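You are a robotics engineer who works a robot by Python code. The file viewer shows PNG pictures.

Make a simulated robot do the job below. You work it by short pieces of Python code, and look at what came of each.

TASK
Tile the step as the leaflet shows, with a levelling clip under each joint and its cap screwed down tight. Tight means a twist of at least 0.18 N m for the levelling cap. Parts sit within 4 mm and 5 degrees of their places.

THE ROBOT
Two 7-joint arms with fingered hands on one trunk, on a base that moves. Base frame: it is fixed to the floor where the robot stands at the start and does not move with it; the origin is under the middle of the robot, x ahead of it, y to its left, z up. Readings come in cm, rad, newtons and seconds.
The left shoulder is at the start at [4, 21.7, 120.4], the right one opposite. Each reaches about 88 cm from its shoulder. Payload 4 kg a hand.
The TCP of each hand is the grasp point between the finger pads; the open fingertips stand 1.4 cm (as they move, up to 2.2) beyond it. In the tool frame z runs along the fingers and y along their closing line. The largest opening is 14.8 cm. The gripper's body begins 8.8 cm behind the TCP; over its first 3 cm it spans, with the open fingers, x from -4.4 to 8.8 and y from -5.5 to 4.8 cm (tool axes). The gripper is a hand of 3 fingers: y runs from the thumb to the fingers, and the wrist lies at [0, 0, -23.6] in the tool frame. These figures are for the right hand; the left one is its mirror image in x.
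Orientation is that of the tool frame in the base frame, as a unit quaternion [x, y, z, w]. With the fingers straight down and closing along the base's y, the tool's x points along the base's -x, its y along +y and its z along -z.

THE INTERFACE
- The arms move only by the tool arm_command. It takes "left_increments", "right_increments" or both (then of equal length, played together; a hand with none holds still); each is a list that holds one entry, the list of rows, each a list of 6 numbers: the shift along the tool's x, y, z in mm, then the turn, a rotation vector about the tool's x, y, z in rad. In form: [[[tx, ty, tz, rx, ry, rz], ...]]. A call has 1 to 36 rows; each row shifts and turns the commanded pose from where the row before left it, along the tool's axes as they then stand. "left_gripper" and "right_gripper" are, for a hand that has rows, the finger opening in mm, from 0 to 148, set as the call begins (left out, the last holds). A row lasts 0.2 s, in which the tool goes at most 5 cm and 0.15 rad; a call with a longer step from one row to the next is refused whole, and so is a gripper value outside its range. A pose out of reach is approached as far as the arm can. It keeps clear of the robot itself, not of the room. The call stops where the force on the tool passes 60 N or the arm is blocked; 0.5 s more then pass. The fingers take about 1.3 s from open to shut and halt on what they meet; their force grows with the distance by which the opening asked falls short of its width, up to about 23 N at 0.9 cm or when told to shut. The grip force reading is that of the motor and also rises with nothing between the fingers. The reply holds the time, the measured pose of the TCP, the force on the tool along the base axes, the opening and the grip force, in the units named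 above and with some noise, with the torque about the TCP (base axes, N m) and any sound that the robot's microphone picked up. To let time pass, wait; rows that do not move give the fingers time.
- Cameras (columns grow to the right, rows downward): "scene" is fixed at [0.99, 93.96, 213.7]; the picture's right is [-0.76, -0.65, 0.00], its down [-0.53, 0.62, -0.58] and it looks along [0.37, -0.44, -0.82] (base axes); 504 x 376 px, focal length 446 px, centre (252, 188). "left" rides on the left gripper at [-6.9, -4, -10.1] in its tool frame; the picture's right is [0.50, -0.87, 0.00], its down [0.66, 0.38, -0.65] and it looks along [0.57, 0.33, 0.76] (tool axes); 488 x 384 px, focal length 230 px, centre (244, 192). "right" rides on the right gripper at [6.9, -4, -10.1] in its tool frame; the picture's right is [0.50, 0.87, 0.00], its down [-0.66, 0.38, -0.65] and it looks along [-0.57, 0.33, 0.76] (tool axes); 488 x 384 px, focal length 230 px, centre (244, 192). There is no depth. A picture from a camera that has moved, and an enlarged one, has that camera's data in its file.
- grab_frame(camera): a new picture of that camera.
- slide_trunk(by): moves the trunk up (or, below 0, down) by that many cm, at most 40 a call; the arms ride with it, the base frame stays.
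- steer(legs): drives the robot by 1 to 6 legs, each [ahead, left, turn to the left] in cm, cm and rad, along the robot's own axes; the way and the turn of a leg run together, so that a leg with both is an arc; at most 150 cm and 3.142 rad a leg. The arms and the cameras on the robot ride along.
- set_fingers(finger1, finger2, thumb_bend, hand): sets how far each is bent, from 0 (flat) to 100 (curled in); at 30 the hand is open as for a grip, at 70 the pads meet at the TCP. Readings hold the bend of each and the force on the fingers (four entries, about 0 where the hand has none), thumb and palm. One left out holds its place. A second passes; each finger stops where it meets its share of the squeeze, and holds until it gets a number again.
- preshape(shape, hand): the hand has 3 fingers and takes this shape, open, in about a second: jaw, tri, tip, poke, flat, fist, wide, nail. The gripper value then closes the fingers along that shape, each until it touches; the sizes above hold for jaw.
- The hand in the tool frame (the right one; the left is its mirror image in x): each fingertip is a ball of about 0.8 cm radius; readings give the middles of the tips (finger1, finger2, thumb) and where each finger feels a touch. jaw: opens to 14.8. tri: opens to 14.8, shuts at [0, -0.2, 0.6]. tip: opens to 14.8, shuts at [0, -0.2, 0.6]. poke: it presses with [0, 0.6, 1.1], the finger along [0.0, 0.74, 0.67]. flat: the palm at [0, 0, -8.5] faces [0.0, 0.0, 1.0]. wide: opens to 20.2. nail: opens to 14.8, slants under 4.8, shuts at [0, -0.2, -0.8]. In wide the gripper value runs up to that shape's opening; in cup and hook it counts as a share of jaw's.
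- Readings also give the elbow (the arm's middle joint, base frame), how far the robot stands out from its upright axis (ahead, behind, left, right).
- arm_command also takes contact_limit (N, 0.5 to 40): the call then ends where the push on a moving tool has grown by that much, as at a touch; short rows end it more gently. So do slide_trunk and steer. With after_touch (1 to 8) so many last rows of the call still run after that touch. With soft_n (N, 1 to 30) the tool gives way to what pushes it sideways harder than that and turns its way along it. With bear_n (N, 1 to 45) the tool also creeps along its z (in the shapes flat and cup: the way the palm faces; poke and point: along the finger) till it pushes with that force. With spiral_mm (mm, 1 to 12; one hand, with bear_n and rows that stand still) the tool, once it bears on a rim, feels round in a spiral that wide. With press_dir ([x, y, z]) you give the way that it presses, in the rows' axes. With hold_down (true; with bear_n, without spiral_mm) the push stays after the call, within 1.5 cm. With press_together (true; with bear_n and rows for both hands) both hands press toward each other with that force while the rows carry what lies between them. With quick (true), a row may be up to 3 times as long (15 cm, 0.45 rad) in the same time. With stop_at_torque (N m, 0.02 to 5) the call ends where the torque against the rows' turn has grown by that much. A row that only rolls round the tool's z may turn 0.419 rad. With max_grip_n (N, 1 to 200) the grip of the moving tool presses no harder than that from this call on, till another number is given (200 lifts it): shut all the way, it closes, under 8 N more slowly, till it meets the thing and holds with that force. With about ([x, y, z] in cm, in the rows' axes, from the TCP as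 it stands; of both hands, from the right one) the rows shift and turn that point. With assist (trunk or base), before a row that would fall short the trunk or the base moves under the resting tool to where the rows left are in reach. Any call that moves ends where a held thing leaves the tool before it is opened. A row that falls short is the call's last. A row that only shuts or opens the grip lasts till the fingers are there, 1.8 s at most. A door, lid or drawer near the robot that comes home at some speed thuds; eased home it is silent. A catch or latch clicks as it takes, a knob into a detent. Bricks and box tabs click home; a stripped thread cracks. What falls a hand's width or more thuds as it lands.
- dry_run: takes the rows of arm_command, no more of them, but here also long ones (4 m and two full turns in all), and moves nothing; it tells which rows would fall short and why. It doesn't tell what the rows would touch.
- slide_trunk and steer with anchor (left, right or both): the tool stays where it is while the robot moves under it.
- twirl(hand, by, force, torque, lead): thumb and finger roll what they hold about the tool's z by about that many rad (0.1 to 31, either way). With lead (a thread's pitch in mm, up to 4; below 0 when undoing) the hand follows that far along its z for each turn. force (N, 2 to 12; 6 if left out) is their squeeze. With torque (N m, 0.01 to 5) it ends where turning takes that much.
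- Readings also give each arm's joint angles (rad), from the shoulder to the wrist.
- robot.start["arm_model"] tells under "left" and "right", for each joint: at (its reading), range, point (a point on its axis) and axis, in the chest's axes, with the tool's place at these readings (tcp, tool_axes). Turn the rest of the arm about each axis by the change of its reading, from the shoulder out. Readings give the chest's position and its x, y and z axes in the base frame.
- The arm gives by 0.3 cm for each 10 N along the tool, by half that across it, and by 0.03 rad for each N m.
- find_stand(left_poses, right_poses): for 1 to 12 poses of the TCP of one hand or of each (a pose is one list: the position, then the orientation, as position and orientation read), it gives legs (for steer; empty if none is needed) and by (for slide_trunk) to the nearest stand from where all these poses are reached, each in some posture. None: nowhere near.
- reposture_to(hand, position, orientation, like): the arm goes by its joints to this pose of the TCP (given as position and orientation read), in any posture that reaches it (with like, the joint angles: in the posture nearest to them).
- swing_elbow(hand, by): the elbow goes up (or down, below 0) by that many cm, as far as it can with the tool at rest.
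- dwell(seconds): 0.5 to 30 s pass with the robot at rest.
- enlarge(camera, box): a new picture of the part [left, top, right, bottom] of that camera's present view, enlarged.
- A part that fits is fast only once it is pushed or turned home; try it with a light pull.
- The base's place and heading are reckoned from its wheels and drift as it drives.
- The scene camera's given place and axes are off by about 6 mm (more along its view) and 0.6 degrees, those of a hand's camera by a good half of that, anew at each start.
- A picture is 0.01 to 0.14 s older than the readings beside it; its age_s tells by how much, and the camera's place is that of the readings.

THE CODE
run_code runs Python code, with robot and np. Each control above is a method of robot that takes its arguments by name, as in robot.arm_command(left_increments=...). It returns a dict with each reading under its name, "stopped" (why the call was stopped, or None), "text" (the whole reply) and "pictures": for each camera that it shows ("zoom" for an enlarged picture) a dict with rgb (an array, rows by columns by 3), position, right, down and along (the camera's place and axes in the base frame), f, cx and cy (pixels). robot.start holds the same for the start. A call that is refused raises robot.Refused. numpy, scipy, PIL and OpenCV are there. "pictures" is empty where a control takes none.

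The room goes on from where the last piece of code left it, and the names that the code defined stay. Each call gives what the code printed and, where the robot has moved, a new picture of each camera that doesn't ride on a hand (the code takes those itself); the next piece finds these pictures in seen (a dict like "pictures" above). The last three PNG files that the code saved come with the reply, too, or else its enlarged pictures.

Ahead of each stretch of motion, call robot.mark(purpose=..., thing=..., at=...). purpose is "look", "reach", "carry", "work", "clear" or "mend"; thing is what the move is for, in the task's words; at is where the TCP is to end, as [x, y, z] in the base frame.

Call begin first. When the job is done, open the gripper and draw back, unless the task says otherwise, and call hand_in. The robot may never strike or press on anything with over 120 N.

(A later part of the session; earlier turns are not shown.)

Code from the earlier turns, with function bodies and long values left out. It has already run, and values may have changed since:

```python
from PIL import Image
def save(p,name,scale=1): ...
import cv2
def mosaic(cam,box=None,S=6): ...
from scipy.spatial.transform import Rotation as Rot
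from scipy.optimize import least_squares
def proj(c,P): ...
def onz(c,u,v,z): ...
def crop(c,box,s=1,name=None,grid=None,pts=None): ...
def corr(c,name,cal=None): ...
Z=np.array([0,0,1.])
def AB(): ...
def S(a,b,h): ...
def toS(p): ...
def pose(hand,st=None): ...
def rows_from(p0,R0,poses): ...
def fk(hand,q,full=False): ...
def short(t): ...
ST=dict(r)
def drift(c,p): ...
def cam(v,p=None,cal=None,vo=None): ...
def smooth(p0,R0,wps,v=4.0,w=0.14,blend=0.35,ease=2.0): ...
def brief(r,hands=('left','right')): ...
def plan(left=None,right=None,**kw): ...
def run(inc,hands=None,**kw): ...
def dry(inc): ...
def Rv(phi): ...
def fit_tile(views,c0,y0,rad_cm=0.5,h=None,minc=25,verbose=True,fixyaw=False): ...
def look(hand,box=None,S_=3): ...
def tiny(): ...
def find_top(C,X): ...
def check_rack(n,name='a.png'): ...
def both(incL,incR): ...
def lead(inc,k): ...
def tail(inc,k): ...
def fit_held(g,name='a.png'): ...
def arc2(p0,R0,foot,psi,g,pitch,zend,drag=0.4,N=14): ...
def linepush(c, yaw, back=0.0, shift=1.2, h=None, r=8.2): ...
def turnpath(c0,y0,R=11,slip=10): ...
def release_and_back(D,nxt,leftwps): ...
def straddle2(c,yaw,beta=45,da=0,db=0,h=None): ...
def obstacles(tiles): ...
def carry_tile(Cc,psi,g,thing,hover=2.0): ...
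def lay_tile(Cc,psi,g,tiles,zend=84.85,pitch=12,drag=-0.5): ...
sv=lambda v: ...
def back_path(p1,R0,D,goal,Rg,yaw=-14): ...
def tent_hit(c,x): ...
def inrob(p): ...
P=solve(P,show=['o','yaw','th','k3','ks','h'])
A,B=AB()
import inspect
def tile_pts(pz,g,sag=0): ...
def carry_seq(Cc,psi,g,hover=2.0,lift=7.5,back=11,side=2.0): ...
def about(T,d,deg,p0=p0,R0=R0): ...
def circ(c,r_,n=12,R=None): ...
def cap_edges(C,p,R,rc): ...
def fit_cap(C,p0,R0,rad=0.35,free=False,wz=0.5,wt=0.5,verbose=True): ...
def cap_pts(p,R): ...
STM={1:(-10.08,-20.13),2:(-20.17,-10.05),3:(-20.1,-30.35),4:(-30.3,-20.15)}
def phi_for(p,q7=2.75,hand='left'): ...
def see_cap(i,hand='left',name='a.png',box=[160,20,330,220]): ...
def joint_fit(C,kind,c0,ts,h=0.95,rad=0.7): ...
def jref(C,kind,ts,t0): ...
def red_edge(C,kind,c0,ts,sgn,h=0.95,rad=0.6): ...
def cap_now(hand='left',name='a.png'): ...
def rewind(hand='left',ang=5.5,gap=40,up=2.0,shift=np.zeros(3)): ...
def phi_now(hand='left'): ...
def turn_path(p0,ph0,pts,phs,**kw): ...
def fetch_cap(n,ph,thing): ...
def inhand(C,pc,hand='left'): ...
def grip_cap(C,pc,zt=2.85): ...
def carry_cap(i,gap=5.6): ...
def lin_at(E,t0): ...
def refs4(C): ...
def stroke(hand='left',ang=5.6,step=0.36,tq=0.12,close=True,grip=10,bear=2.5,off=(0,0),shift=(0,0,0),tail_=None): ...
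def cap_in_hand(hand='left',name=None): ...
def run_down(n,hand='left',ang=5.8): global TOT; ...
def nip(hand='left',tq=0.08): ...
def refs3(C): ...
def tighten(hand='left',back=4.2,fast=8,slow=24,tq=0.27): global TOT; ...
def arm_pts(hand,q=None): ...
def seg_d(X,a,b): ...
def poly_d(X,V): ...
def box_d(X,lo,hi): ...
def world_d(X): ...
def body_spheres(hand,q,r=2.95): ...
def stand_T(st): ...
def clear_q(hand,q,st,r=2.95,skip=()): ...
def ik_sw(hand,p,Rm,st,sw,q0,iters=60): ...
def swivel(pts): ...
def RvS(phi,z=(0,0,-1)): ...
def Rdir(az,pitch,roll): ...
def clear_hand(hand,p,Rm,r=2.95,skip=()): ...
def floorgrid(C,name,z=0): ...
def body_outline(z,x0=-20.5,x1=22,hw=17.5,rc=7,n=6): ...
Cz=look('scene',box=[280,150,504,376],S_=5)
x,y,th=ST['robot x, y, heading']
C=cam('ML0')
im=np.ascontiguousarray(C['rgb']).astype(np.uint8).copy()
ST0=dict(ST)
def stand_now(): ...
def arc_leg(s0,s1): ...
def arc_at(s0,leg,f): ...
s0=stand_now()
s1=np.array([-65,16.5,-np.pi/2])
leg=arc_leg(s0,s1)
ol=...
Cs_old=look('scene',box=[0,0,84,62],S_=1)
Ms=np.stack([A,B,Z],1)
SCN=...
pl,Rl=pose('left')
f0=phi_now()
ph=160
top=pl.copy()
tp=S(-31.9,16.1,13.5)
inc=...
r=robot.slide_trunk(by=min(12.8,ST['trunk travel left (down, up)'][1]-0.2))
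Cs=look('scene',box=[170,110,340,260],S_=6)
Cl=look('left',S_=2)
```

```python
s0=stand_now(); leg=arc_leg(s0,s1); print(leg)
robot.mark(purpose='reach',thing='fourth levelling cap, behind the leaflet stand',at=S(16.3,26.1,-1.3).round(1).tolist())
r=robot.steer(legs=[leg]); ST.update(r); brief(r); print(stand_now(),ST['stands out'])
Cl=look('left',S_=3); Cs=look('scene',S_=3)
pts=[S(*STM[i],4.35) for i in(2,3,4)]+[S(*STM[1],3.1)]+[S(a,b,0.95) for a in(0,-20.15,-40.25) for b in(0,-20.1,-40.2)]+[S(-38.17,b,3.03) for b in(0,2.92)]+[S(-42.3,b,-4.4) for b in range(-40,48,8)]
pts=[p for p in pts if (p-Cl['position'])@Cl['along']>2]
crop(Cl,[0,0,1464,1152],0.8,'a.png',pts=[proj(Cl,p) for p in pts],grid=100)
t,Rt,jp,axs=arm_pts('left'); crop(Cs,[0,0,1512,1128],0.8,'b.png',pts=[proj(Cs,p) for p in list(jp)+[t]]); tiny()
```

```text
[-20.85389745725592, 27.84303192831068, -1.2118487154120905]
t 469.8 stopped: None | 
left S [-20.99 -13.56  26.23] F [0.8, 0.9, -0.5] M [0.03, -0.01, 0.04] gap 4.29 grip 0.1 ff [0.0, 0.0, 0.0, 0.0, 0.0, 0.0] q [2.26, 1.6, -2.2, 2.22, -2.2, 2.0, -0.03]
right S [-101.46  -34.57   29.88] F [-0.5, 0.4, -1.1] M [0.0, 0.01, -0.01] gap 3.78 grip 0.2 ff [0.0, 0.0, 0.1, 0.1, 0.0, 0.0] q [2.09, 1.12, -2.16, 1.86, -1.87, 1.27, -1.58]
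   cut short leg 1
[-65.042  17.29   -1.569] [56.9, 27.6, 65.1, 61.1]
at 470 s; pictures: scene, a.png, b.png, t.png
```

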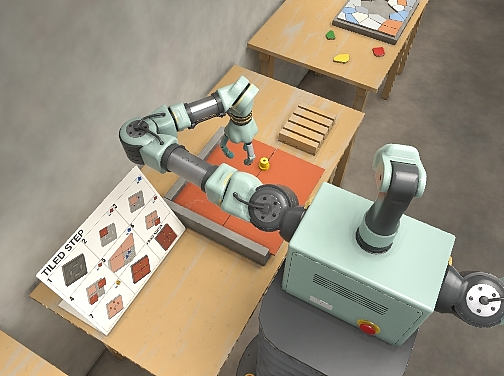

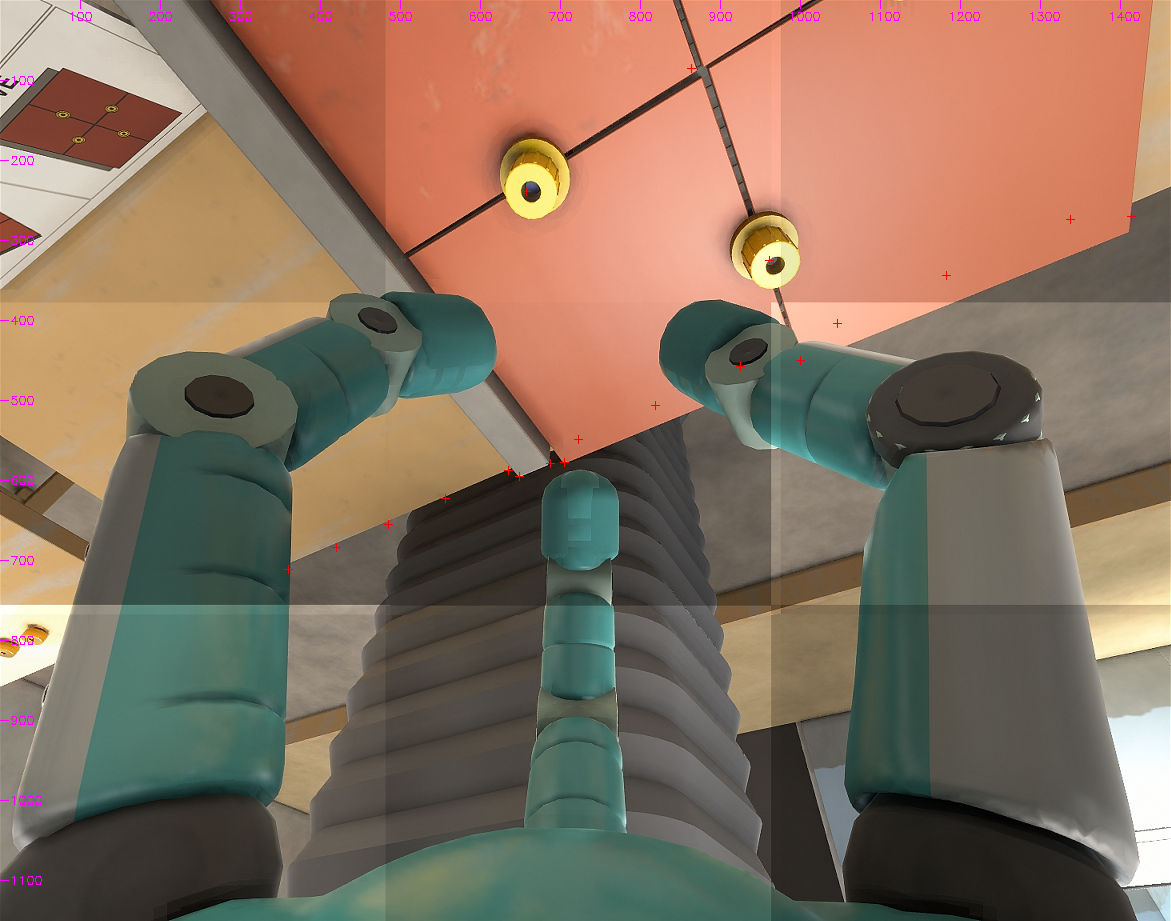

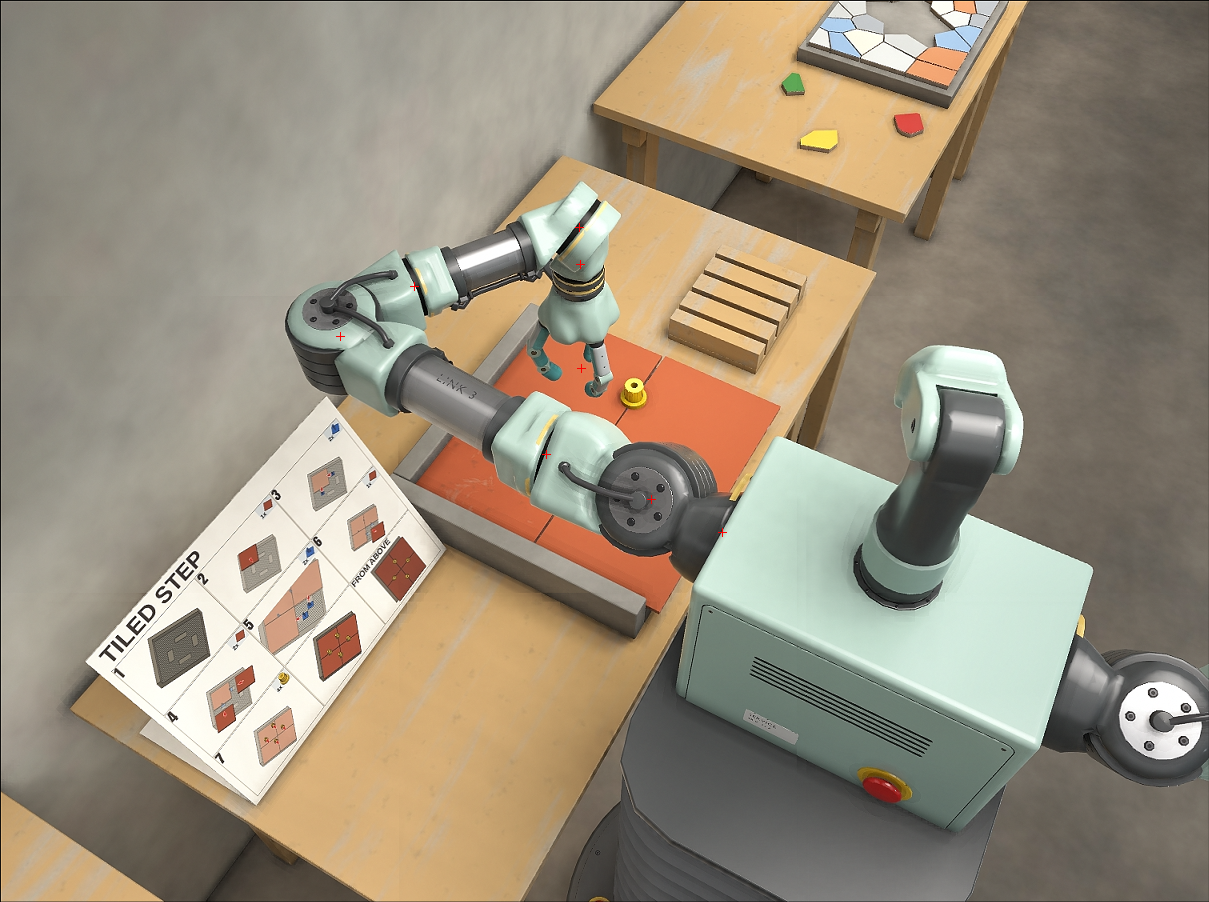

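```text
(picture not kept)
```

```python
print([l for l in r['text'].split('\n') if 'cut' in l or 'leg' in l], r['cut short'] if 'cut short' in r else None)
print(r['text'][:300])
# true positions in step coordinates (from the scene camera before the drive)
KN=[((-20.2,-9.93,4.35),(531/0.8,191/0.8)),((-30.3,-20.12,4.35),(775/0.8,265/0.8)),((-20.15,-20.1,0.95),(702/0.8,69/0.8)),((-40.43,-40.05,0.95),(1129/0.8,233/0.8)),((-38.17,0,3.03),(551/0.8,463/0.8)),((-38.17,2.92,3.03),(518/0.8,474/0.8))]
def hub(hand,j,k):
    t,Rt,jp,axs=arm_pts(hand); a=axs[j]*np.sign(axs[j][2]); return jp[j]+a*k
def fit_drift(KN,C,scn=[]):
    s_=stand_now()[:2]
    def T(x,X):  # true step point -> odometry's step coordinates
        X=np.array(X,float); c,sn=np.cos(x[2]),np.sin(x[2]); d=X[:2]-s_-x[:2]; return S(s_[0]+c*d[0]+sn*d[1],s_[1]-sn*d[0]+c*d[1],X[2]+x[3])
    def res(x):
        r_=[(proj(C,T(x,X))-np.array(u))/2 for X,u in KN]
        for Xo,u in scn:
            y=toS(Xo); d=y[:2]-s_; c,sn=np.cos(x[2]),np.sin(x[2]); r_.append((proj(Cs,S(s_[0]+x[0]+c*d[0]-sn*d[1],s_[1]+x[1]+sn*d[0]+c*d[1],y[2]))-np.array(u))/3)
        return np.concatenate(r_+[[x[3]/0.15]])
    so=least_squares(res,np.zeros(4)); print('drift a,b,deg,z',so.x[:2].round(2),np.degrees(so.x[2]).round(2),so.x[3].round(2),'res',so.fun.round(1)); return so.x
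x=fit_drift(KN,Cl)
for hand,j in(('left',1),('left',3),('right',1)):
    print(hand,j,[ (proj(Cs,hub(hand,j,k))*0.8).round(0).tolist() for k in(6,7,8)])
tiny()
```

```text
['cut short: leg 1'] leg 1
t: 469.8
left_position: [58.4, 29.18, 110.65]
left_orientation: [-0.096, 0.995, 0.002, -0.001]
left_wrist_force: [0.8, 0.9, -0.5]
left_moment: [0.03, -0.01, 0.04]
left_finger_gap: 4.29
left_grip_force: 0.1
left_shape: jaw
left_bend: [58.0, 59.0, 58.0]
left_finger forces: [0.0, 0.0, 0.0, 0.0, 0.0, 0.
drift a,b,deg,z [-0.53 -0.56] 1.3 0.11 res [ 0.8 -0.4 -0.3 -0.5  0.1  0.6 -0.3 -0.4 -1.  -0.3  0.5  0.8  0.7]
left 1 [[633.0, 503.0], [630.0, 504.0], [627.0, 504.0]]
left 3 [[326.0, 297.0], [323.0, 290.0], [320.0, 283.0]]
right 1 [[1157.0, 734.0], [1161.0, 735.0], [1165.0, 737.0]]
at 470 s; pictures: t.png
```

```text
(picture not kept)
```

```python
print('\n'.join(l for l in r['text'].split('\n') if not l.startswith(('left_','right_'))))
scn=[(hub('left',1,6),(638/0.8,498/0.8)),(hub('left',3,5.6),(326/0.8,304/0.8)),(hub('right',1,6),(1163/0.8,720/0.8))]
x=fit_drift(KN,Cl,scn)
tiny()
```

```text
t: 469.8
trunk travel left (down, up): [-50.1, 0.5]
robot x, y, heading: [9.21, 50.91, -1.374]
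stands out: [56.9, 27.6, 65.1, 61.1]
chest position: [9.26, 50.66, 133.03]
chest axes: [[0.1916, -0.9815, -0.0012], [0.9815, 0.1916, -0.0003], [0.0005, -0.0011, 1.0]]
cut short: leg 1
drift a,b,deg,z [-0.46 -0.55] 1.24 0.07 res [ 0.8  0.2 -0.6 -0.2 -0.2  1.2 -0.7 -0.4 -0.8 -0.1  0.7  1.   0.2  2.7 -0.3  0.7  1.4  2.1  0.5]
at 470 s; pictures: t.png
```

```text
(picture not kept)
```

```python
def rebase(x):
    global A,B
    s_=stand_now(); tr=s_[:2]+x[:2]; xy=np.array(ST['robot x, y, heading'][:2]); P['yaw']-=x[2]; c,sn=np.cos(P['yaw']),np.sin(P['yaw'])
    P['ox'],P['oy']=xy-np.array([c*tr[0]-sn*tr[1],sn*tr[0]+c*tr[1]]); A,B=AB(); print('stand',stand_now())
rebase(x)
def look(hand,box=None,S_=3):
    M=mosaic(hand,box=box,S=S_); C=corr(M,hand); C['raw']=M
    if hand=='scene':
        Ms=np.stack([A,B,Z],1); C['position']=S(*SCN['position'])
        for k in('right','down','along'): C[k]=Ms@SCN[k]
    return C
Cs=look('scene',S_=3)
for u,v in [(622,757),(628,727),(655,680),(679,637),(633,800),(655,835),(975,895),(1000,800)]:
    print([toS(onz(Cs,u/0.8,v/0.8,z))[:2].round(1).tolist() for z in(117.7,119.7)])
for c_ in [(-30.25,-10.03),(-10,-30.25)]: fit_tile([Cs],c_,0,rad_cm=0.3)
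Cz=look('scene',box=[215,250,330,376],S_=6); im=crop(Cz,[0,0,690,756],1)
for z,col in((119.7,(255,0,0)),(78,(0,255,0)),(28,(0,255,255))):
    cv2.polylines(im,[proj(Cz,body_outline(z,x1=20,hw=16)).astype(np.int32)],True,col,1)
Image.fromarray(im).save('a.png'); tiny()
```

```text
stand [-65.501  16.739  -1.547]
[[-50.1, 30.3], [-50.4, 31.0]]
[[-49.2, 27.5], [-49.5, 28.2]]
[[-49.3, 22.1], [-49.6, 23.0]]
[[-49.3, 17.0], [-49.6, 17.9]]
[[-52.8, 33.3], [-53.1, 33.9]]
[[-56.0, 35.1], [-56.2, 35.6]]
[[-82.3, 26.2], [-81.9, 27.0]]
[[-81.7, 17.2], [-81.4, 18.2]]
tile [-30.233 -10.068] yaw -0.12 {0: (2, 0.07), 1: (8, -0.001)} mad 0.003
tile [-10.012 -30.128] yaw -0.04 {2: (12, 0.002), 3: (13, -0.003)} mad 0.009
at 470 s; pictures: a.png, t.png
```

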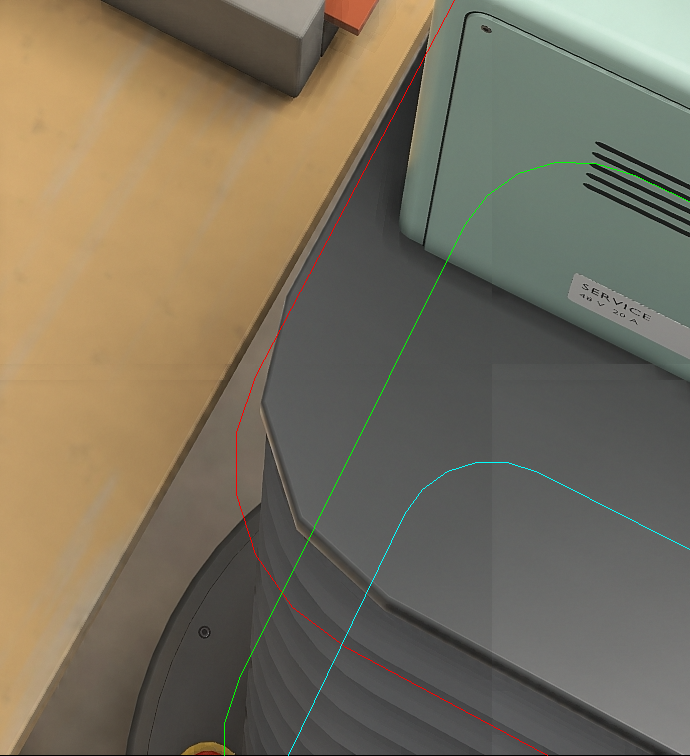

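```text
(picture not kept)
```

```python
s0=stand_now(); leg=arc_leg(s0,np.array([-61.1,16.7,-1.565])); print(leg)
r=robot.steer(legs=[leg]); ST.update(r); brief(r); print(stand_now())
Cl=look('left',S_=3); Cs=look('scene',S_=3)
def cap_top(C,X):
    pc,Rc=fit_cap(C,X-Z*3.46,Rot.identity(),rad=0.8,wt=300,wz=30,verbose=False); return proj(C,pc+Z*3.46)
pts=[S(*X) for X,u in KN]
crop(Cl,[0,0,1464,1152],0.8,'a.png',pts=[proj(Cl,p) for p in pts],grid=100)
crop(Cs,[0,0,1512,1128],0.8,'b.png',pts=[proj(Cs,p) for p in [hub('left',1,6),hub('left',3,5.6),hub('right',1,6)]]); tiny()
```

```text
[0.10292598378633536, 4.399864613895775, -0.01765727709028342]
t 471.5 stopped: None | 
left S [-17.1  -13.9   26.45] F [-0.4, 0.3, 0.2] M [0.0, -0.05, 0.0] gap 4.29 grip 0.0 ff [0.1, 0.0, 0.2, 0.1, 0.0, 0.0] q [2.26, 1.6, -2.2, 2.22, -2.2, 2.0, -0.03]
right S [-97.42 -35.37  29.82] F [0.3, -0.1, 1.2] M [-0.02, 0.0, 0.01] gap 3.78 grip 0.0 ff [0.0, 0.0, 0.1, 0.0, 0.1, 0.0] q [2.09, 1.12, -2.16, 1.86, -1.87, 1.27, -1.58]
[-61.217  16.445  -1.566]
at 472 s; pictures: scene, a.png, b.png, t.png
```

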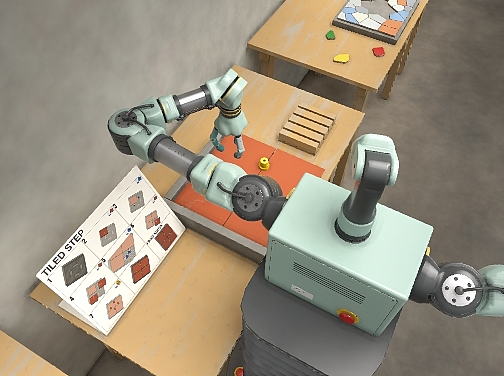

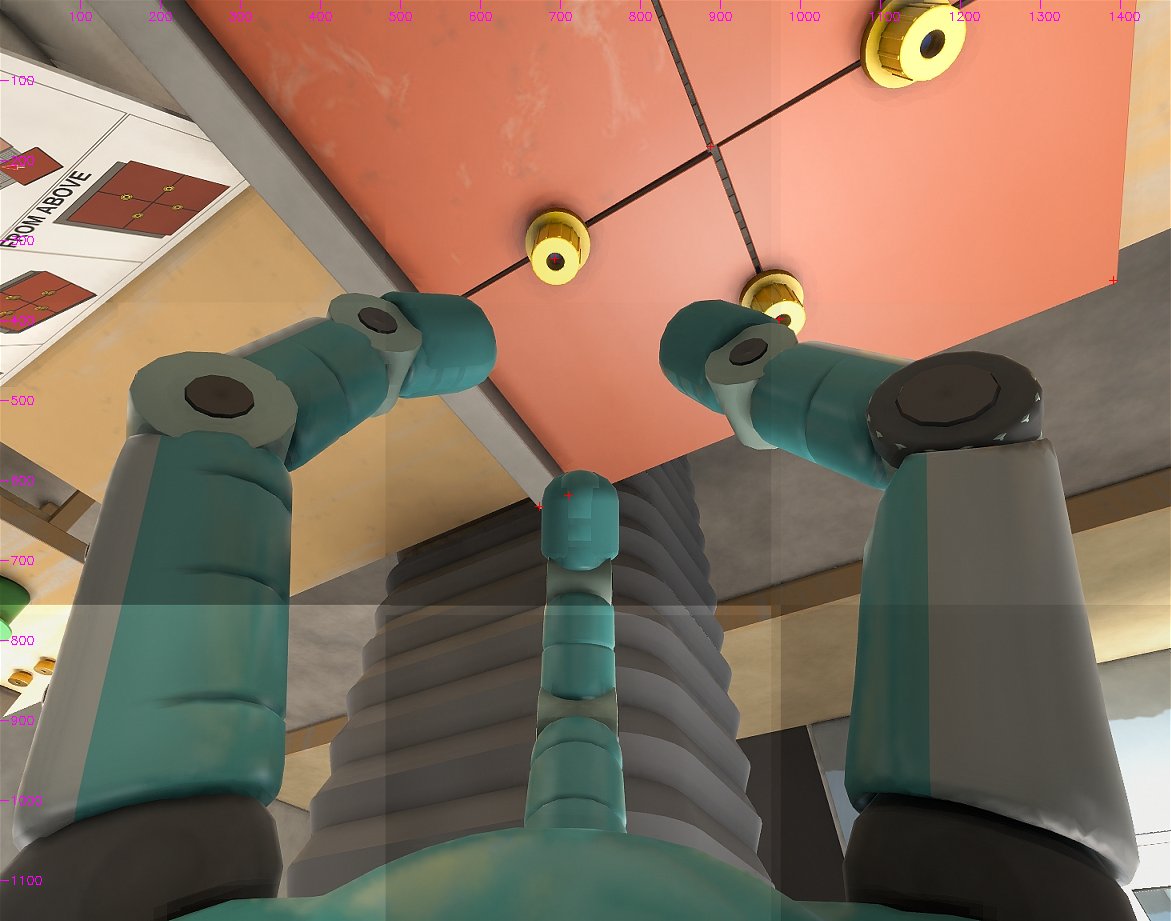

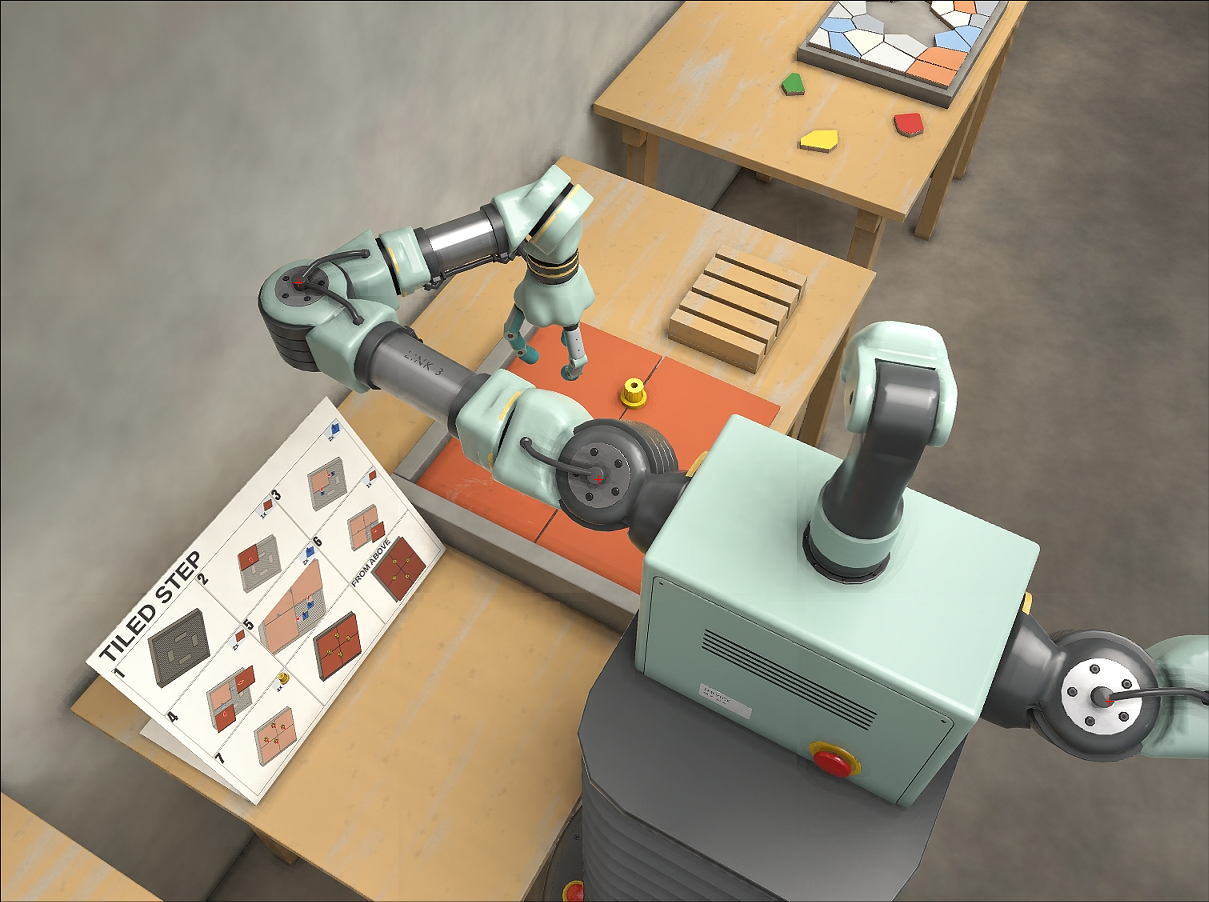

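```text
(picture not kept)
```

```python
pl,Rl=pose('left'); f0=phi_now(); print(f0)
pts_=[S(-2,8,27),S(10,23,27),S(15.8,26.1,25.5)]; phs=[f0+0.55*(240-f0),234,240]
seq=smooth(pl,Rl,[(p,Rv(f)) for p,f in zip(pts_,phs)],v=3.6,w=0.145,ease=2.5,blend=0.45)
Ms=np.stack([A,B,Z],1); worst={}
for p,R in seq:
    for k,v in clear_hand('left',toS(p),Ms.T@R.as_matrix()).items():
        if v[0]<worst.get(k,(9,))[0]: worst[k]=v
print(worst); inc={'left_increments':[rows_from(pl,Rl,seq)]}; t=robot.dry_run(**inc)['text']; print(len(seq),short(t))
def st_now():
    c=toS(np.array(ST['chest position'])); ax=np.array(ST['chest axes'])[0]; return (c[0],c[1],np.degrees(np.arctan2(ax@B,ax@A)),ST['chest position'][2])
def arm_now(hand='left',r=2.95):
    q=np.array(ST[hand+'_joint angles']); print('swivel %.0f'%np.degrees(swivel(fk(hand,q,True)[2])),'chest z',ST['chest position'][2],{k:v for k,v in clear_q(hand,q,st_now(),r).items() if v[0]<6})
if 'every row' in t and min(v[0] for v in worst.values())>1.2:
    r=run(inc); arm_now()
    Cl=look('left',S_=3); Cs=look('scene',box=[0,60,260,340],S_=4)
    ref=[S(16.345,26.095,-0.96)]+[S(7.4,b,21.8) for b in np.arange(4,46,3)]+[S(21.7,b,-4.4) for b in np.arange(-20,48,5)]+[S(11.3,b,-4.2) for b in np.arange(4,46,3)]+[S(10.2,b,-4.2) for b in(12.2,37.6)]
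    ref=[p for p in ref if (p-Cl['position'])@Cl['along']>2]
    crop(Cl,[0,0,1464,1152],0.8,'a.png',pts=[proj(Cl,p) for p in ref],grid=100); save(Cs,'b.png',0.8)
tiny()
```

```text
90.28037825846431
{'board': (3.3, 'finger'), 'wall': (1.6, 'wrist')}
22 every row is in reach
t 477.3 stopped: None | 
left S [15.95 26.22 25.16] F [-0.7, 0.8, 0.8] M [-0.03, -0.02, 0.05] gap 4.29 grip 0.1 ff [0.1, 0.0, 0.1, 0.0, 0.0, 0.0] q [1.72, 2.31, -1.49, 1.18, -2.47, 2.12, 0.74]
   left joints allow a turn about the tool's z of [3.84, -2.443]
swivel -103 chest z 132.85 {'wall': (1.9, 'wrist'), 'board': (5.1, 'finger')}
at 477 s; pictures: scene, a.png, b.png, t.png
```

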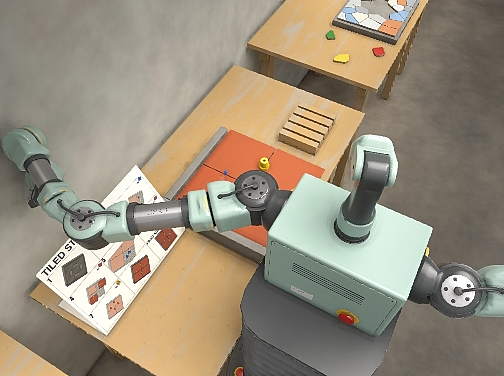

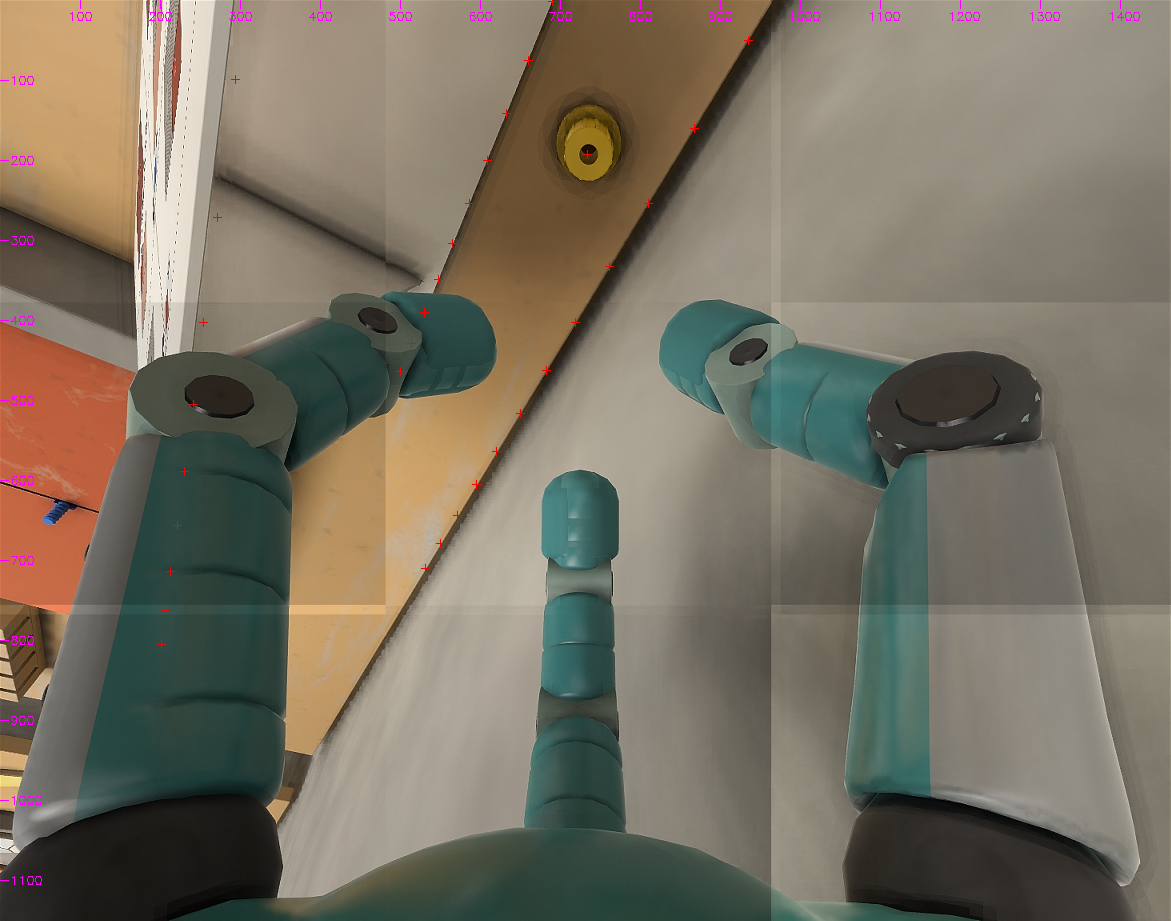

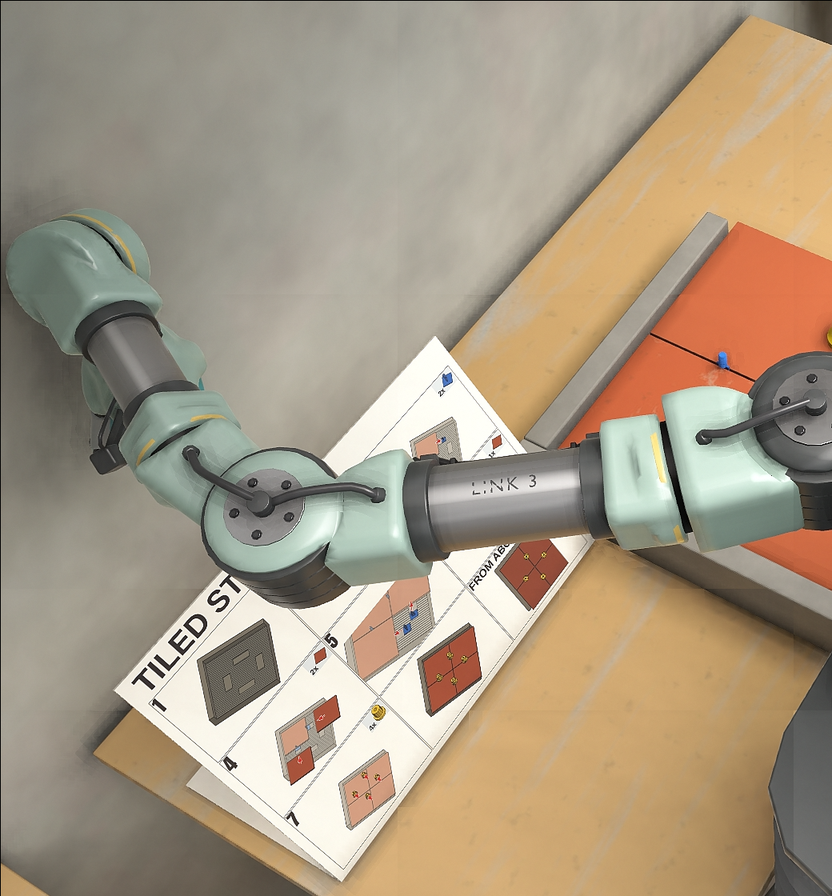

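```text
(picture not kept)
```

```python
pc,Rc=fit_cap(Cl,S(16.345,26.095,-4.4),Rot.identity(),rad=0.4,wt=300,wz=30); c4s=toS(pc)
pl,Rl=pose('left'); tp=S(16.2,26.1,12.2)
inc=plan(left=[(tp,Rv(240))],v=2.0,ease=2.5); dry(inc)
r=run(inc); arm_now(); print('elbow',toS(np.array(ST['left_elbow'])))
stn=st_now(); q=np.array(ST['left_joint angles'])
for sw in(-90,-75,-60,-45,-30,-15,0):
    q,e=ik_sw('left',toS(pose('left')[0]),RvS(240),stn,np.radians(sw),q); el=fk('left',q,True)[2][3][2]+stn[3]-P['oz']
    print(sw,'e %.3f'%e,q.round(2),'elbow h %.1f'%el,{k:v for k,v in clear_q('left',q,(stn[0],stn[1],stn[2],stn[3]-13.3)).items() if v[0]<4})
Cl=look('left',S_=3); crop(Cl,[0,0,1464,1152],0.7,'a.png',pts=[proj(Cl,p) for p in ref if (p-Cl['position'])@Cl['along']>1]); tiny()
```

```text
cap [16.397 26.125 -4.443] tilt a,b [-0.01  0.15] [32 30 29] mad 1.34 radii [1.405 0.541 2.013]
10 rows: every row is in reach
t 479.8 stopped: None | 
left S [15.94 25.93 12.21] F [0.1, 0.4, -0.4] M [0.01, 0.01, -0.01] gap 4.29 grip 0.1 ff [0.0, 0.1, 0.0, 0.0, 0.0, 0.0] q [1.99, 2.32, -1.83, 1.06, -2.4, 1.8, 0.85]
   left joints allow a turn about the tool's z of [4.014, -2.269]
swivel -100 chest z 133.31 {'wall': (1.7, 'wrist'), 'board': (2.4, 'cam')}
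elbow [-10.919  33.11   39.07 ]
-90 e 0.000 [ 1.88  2.3  -1.91  1.08 -2.2   1.66  0.94] elbow h 41.3 {'wall': (1.9, 'wrist'), 'board': (-1.0, 'fore'), 'table': (1.9, 'finger')}
-75 e 0.000 [ 1.71  2.26 -2.02  1.08 -1.91  1.46  1.02] elbow h 44.7 {'wall': (2.0, 'wrist'), 'board': (-0.0, 'fore'), 'table': (1.9, 'finger')}
-60 e 0.000 [ 1.54  2.2  -2.12  1.08 -1.62  1.28  1.05] elbow h 47.9 {'wall': (2.0, 'wrist'), 'board': (0.6, 'fore'), 'table': (1.9, 'finger')}
-45 e 0.000 [ 1.37  2.14 -2.21  1.08 -1.31  1.11  1.03] elbow h 50.6 {'wall': (2.0, 'wrist'), 'board': (1.2, 'fore'), 'table': (1.9, 'finger')}
-30 e 0.000 [ 1.19  2.06 -2.29  1.08 -0.98  0.98  0.95] elbow h 52.7 {'wall': (1.9, 'wrist'), 'board': (1.6, 'fore'), 'table': (1.9, 'finger')}
-15 e 0.000 [ 1.    1.98 -2.35  1.08 -0.61  0.88  0.8 ] elbow h 54.1 {'wall': (1.8, 'wrist'), 'board': (1.9, 'fore'), 'table': (1.9, 'finger')}
0 e 0.000 [ 0.77  1.9  -2.37  1.08 -0.22  0.85  0.59] elbow h 54.5 {'wall': (1.6, 'wrist'), 'board': (2.1, 'fore'), 'table': (1.9, 'finger')}
at 480 s; pictures: scene, a.png, t.png
```

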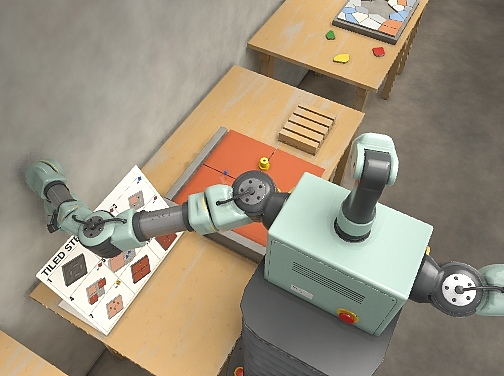

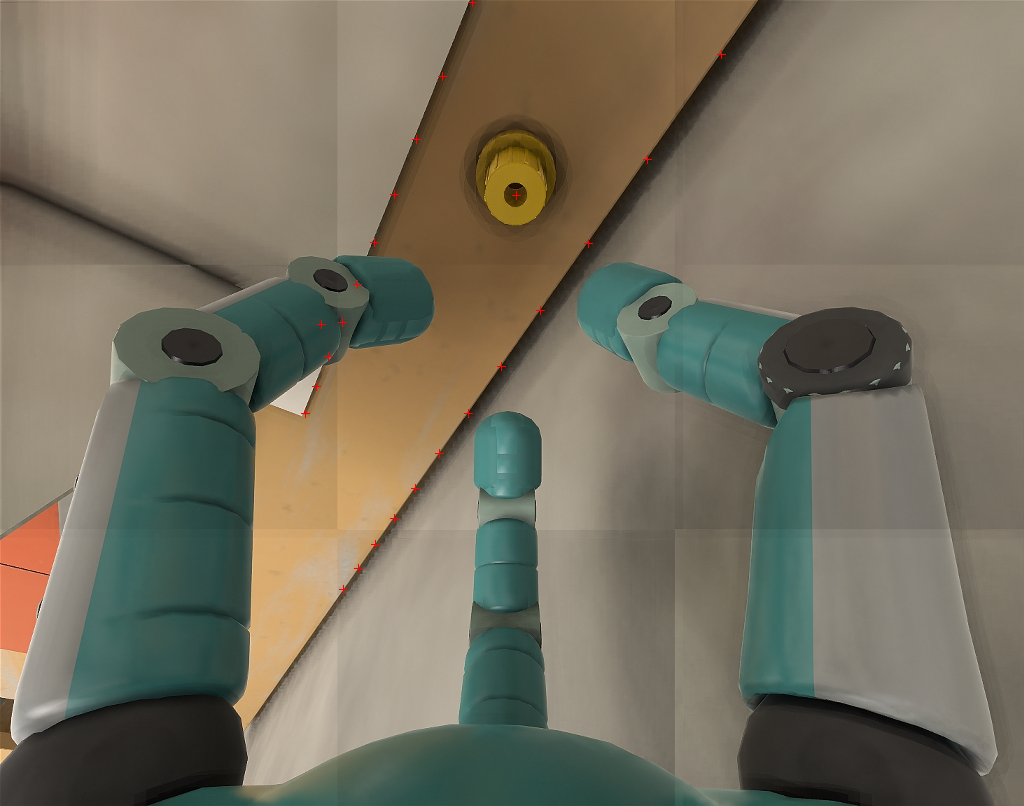

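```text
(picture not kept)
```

```python
r=robot.swing_elbow(hand='left',by=14); ST.update(r); brief(r,['left']); arm_now(); print('elbow',toS(np.array(ST['left_elbow'])))
Cl=look('left',box=[150,20,340,200],S_=6); pc,Rc=fit_cap(Cl,S(16.37,26.11,-4.4),Rot.identity(),rad=0.5,wt=300,wz=30); h=inhand(Cl,pc); print(h)
pl,Rl=pose('left'); w=Rl.apply(h); print('to cap',w@A,w@B,w[2]); tiny()
```

```text
t 482.1 stopped: None | 
left S [15.99 25.94 12.21] F [0.6, 0.2, 0.3] M [0.01, -0.02, 0.0] gap 4.29 grip 0.0 ff [0.1, 0.1, 0.1, 0.1, 0.0, 0.0] q [1.15, 2.06, -2.28, 1.07, -0.92, 0.98, 0.92]
swivel -28 chest z 132.68 {'wall': (1.7, 'wrist'), 'board': (2.4, 'cam')}
elbow [-5.97  26.995 52.57 ]
cap [16.411 25.997 -4.507] tilt a,b [-0.07  0.21] [35 30 29] mad 0.56 radii [1.405 0.541 2.013]
[ 0.01  -0.174 16.672]
to cap 0.04333679537148257 0.19975603348916948 -16.671741756979515
at 482 s; pictures: scene, t.png
```

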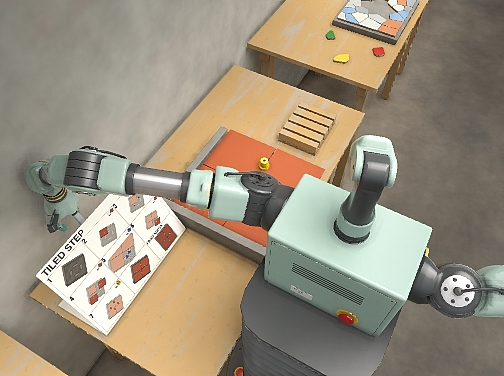

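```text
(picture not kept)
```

```python
stn=st_now(); print({k:v for k,v in clear_q('left',np.array(ST['left_joint angles']),(stn[0],stn[1],stn[2],stn[3]-13.5)).items() if v[0]<4})
r=robot.slide_trunk(by=-13.5,contact_limit=6); ST.update(r); brief(r,['left']); arm_now()
Cl=look('left',box=[150,60,340,230],S_=6); pl,Rl=pose('left'); pc,Rc=fit_cap(Cl,S(16.37,26.08,-4.45),Rot.identity(),rad=0.5,wt=300,wz=1); print(inhand(Cl,pc))
crop(Cl,[0,0,1140,1020],0.6,'a.png',pts=[proj(Cl,x) for x in cap_pts(pc,Rc)])
Cs=look('scene',box=[0,130,200,340],S_=4); save(Cs,'b.png'); tiny()
```

```text
{'wall': (1.7, 'wrist'), 'board': (1.6, 'fore'), 'table': (1.8, 'finger')}
t 491.1 stopped: None | 
left S [15.98 25.89 -1.33] F [-0.5, 0.0, 0.0] M [0.01, -0.01, 0.0] gap 4.29 grip 0.0 ff [0.0, 0.1, 0.1, 0.1, 0.1, 0.1] q [1.18, 2.05, -2.3, 1.06, -0.93, 0.98, 0.92]
swivel -28 chest z 119.8 {'wall': (1.9, 'wrist'), 'board': (1.6, 'fore'), 'gus': (4.8, 'cam'), 'table': (1.8, 'finger')}
cap [16.43  26.11  -4.623] tilt a,b [-0.21  0.4 ] [41 30 31] mad 0.41 radii [1.405 0.541 2.013]
[-0.064 -0.217  3.128]
at 491 s; pictures: scene, a.png, b.png, t.png
```

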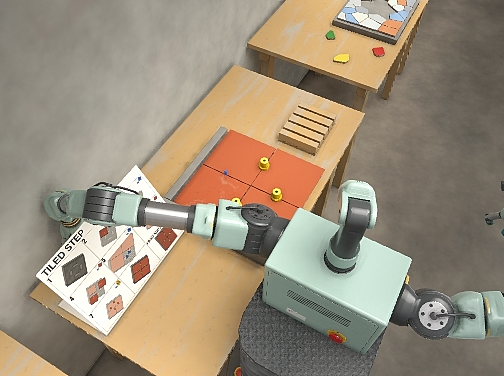

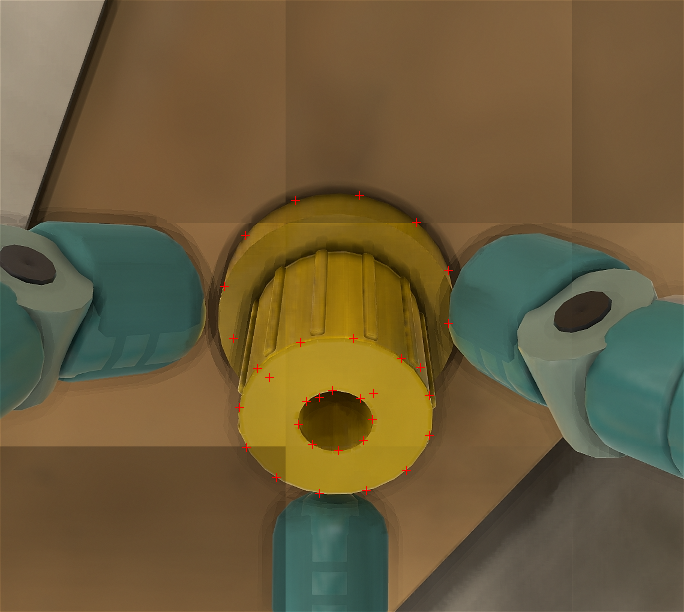

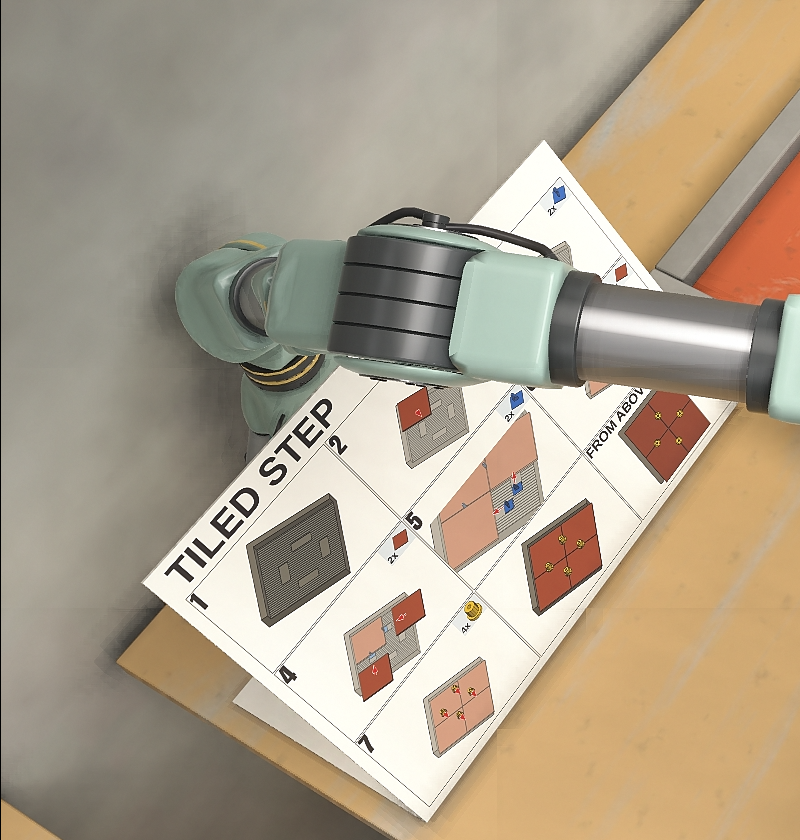

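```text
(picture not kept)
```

```python
chold=grip_cap(Cl,pc,zt=2.88); arm_now(r=2.0); print(ST['trunk travel left (down, up)']); tiny()
```

```text
offset [-0.06 -0.22  3.13]
t 492.6 stopped: None | 
left S [16.11 26.28 -1.47] F [0.1, 0.2, 0.5] M [-0.02, 0.01, -0.01] gap 2.31 grip 8.1 ff [7.8, 7.4, 0.0, 0.0, 7.6, 0.0] q [1.19, 2.05, -2.31, 1.05, -0.93, 0.98, 0.92]
   left_mean force [0.01, -0.01, 0.12]
   left_touch [[-1.05, 0.53, 0.59], [1.31, 0.52, 0.47], [-0.03, -1.26, 0.68]]
   right_mean force [-0.02, 0.1, 0.08]
   left joints allow a turn about the tool's z of [4.014, -2.793]
cap [16.542 26.038 -4.352] tilt a,b [0.23 0.24] [42 30 28] mad 0.33 radii [1.405 0.541 2.013]
held [ 0.15 -0.05  2.84]
swivel -28 chest z 119.8 {'wall': (1.9, 'wrist'), 'board': (1.4, 'fore'), 'gus': (4.6, 'cam'), 'table': (1.6, 'finger')}
[-36.6, 14.0]
at 493 s; pictures: scene, t.png
```

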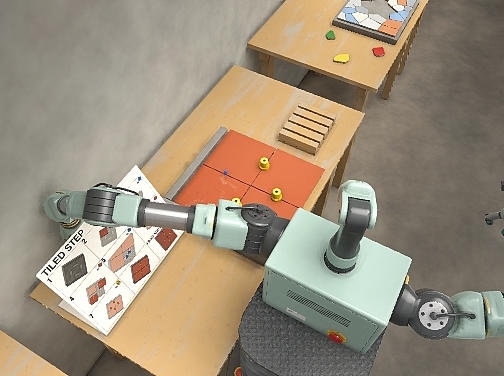

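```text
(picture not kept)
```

```python
robot.mark(purpose='carry',thing='fourth levelling cap',at=S(*STM[1],5.0).round(1).tolist())
r=robot.slide_trunk(by=12.5); ST.update(r); brief(r,['left']); arm_now(r=2.0)
stn=st_now(); a,b=STM[1]; q=np.array(ST['left_joint angles'])
for sw in(-28,-45,-60,-80):
    q,e=ik_sw('left',np.array([a,b,5.0]),RvS(240),stn,np.radians(sw),np.array([1.6,1.0,-2.2,1.5,-1.5,1.2,1.5])); print(sw,'%.3f'%e,q.round(2),'phi for 2.75:',240+np.degrees(2.75-q[6]))
```

```text
t 494.8 stopped: None | 
left S [16.23 26.18 10.93] F [-0.3, -0.1, 0.1] M [-0.01, -0.02, 0.01] gap 2.3 grip 8.8 ff [7.8, 7.3, 0.0, 0.2, 7.6, 0.0] q [1.19, 2.05, -2.31, 1.05, -0.93, 0.98, 0.92]
   left_touch [[-1.19, 0.5, 0.63], [1.34, 0.62, 0.48], [0.06, -1.26, 0.56]]
swivel -28 chest z 132.13 {'wall': (1.6, 'wrist'), 'board': (2.4, 'cam')}
-28 0.189 [ 1.77  1.21 -2.57  1.63 -1.75  0.93  2.72] phi for 2.75: 241.61053026719864
-45 0.045 [ 1.79  1.23 -2.57  1.67 -1.8   0.92  2.76] phi for 2.75: 239.29108755569436
-60 0.000 [ 1.53  1.32 -2.18  1.68 -1.96  1.08  2.71] phi for 2.75: 242.048926514243
-80 0.000 [ 0.58  1.33 -0.99  1.68 -2.24  1.43  2.54] phi for 2.75: 252.13332795532747
at 495 s; pictures: scene
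```

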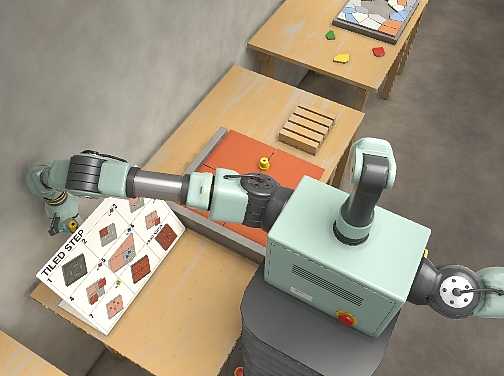

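```python
pl,Rl=pose('left'); Rk=Rv(240); tp=S(a,b,3.1+chold[2]+5.6)-Rk.apply([chold[0],chold[1],0])
seq=smooth(pl,Rl,[(S(15.9,26.1,30),Rk),(S(3,6,29.5),Rk),(S(-9,-17,20),Rk),(tp,Rk)],v=3.5,w=0.145,ease=2.5,blend=0.3)
Ms=np.stack([A,B,Z],1); worst={}; wc=99
dense=[(a_[0]*(1-f)+b_[0]*f,a_[1]) for a_,b_ in zip(seq,seq[1:]) for f in(0,0.5)]
for p,R in dense:
    for k,v in clear_hand('left',toS(p),Ms.T@R.as_matrix(),r=2.0).items():
        if v[0]<worst.get(k,(9,))[0]: worst[k]=v
    X=np.array([toS(x) for x in circ(p-Z*2.9,2.0)]); wc=min(wc,world_d(X)['board'].min())
print(worst,'cap to board',wc); inc={'left_increments':[rows_from(pl,Rl,seq)]}; t=robot.dry_run(**inc)['text']; print(len(seq),short(t))
t2=robot.dry_run(left_increments=[rows_from(pl,Rl,seq[1::2]+[(tp-Z*6.6,Rk)])+[[0,0,0,0,0,0.4]]*14])['text']; print(short(t2))
if 'every row' in t and wc>2:
    r=run(inc); arm_now(r=2.0)
    Cw=look('left',S_=4); pl,Rl=pose('left'); pcw,Rcw=fit_cap(Cw,pl+Rl.apply(chold),Rot.identity(),rad=0.6); print('held',inhand(Cw,pcw).round(2))
    X=S(a,b,3.1); t=find_top(Cw,X); print(t, None if t is None else toS(onz(Cw,t[0],t[1],X[2])))
    c=proj(Cw,S(a,b,2.4)); crop(Cw,[c[0]-70,c[1]-70,c[0]+70,c[1]+70],5,'a.png',grid=10,pts=[] if t is None else [t]); crop(Cw,[0,0,1952,1536],0.4,'b.png')
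tiny()
```

```text
{'wall': (1.1, 'wrist'), 'board': (2.2, 'finger'), 'gus': (8.9, 'cam')} cap to board 4.362277756435205
25 every row is in reach
every row is in reach
t 500.3 stopped: None | 
left S [-10.37 -20.17  11.72] F [-0.4, 0.7, -0.4] M [0.01, -0.01, -0.03] gap 2.24 grip 8.1 ff [7.2, 7.2, 0.0, 0.1, 9.0, 0.0] q [-0.89, 2.32, -0.22, 1.8, -1.0, 0.42, 2.56]
   left_touch [[-1.08, 0.57, 0.62], [1.29, 0.56, 0.56], [0.03, -1.39, 0.67]]
   left joints allow a turn about the tool's z of [5.76, -1.571]
swivel -17 chest z 132.08 {}
cap [-10.002 -20.271   8.665] tilt a,b [-0.3   1.37] [47 30 26] mad 0.45 radii [1.405 0.541 2.013]
held [ 0.21 -0.02  2.87]
[986.739 461.619] [ -9.894 -20.089   3.1  ]
at 500 s; pictures: scene, a.png, b.png, t.png
```

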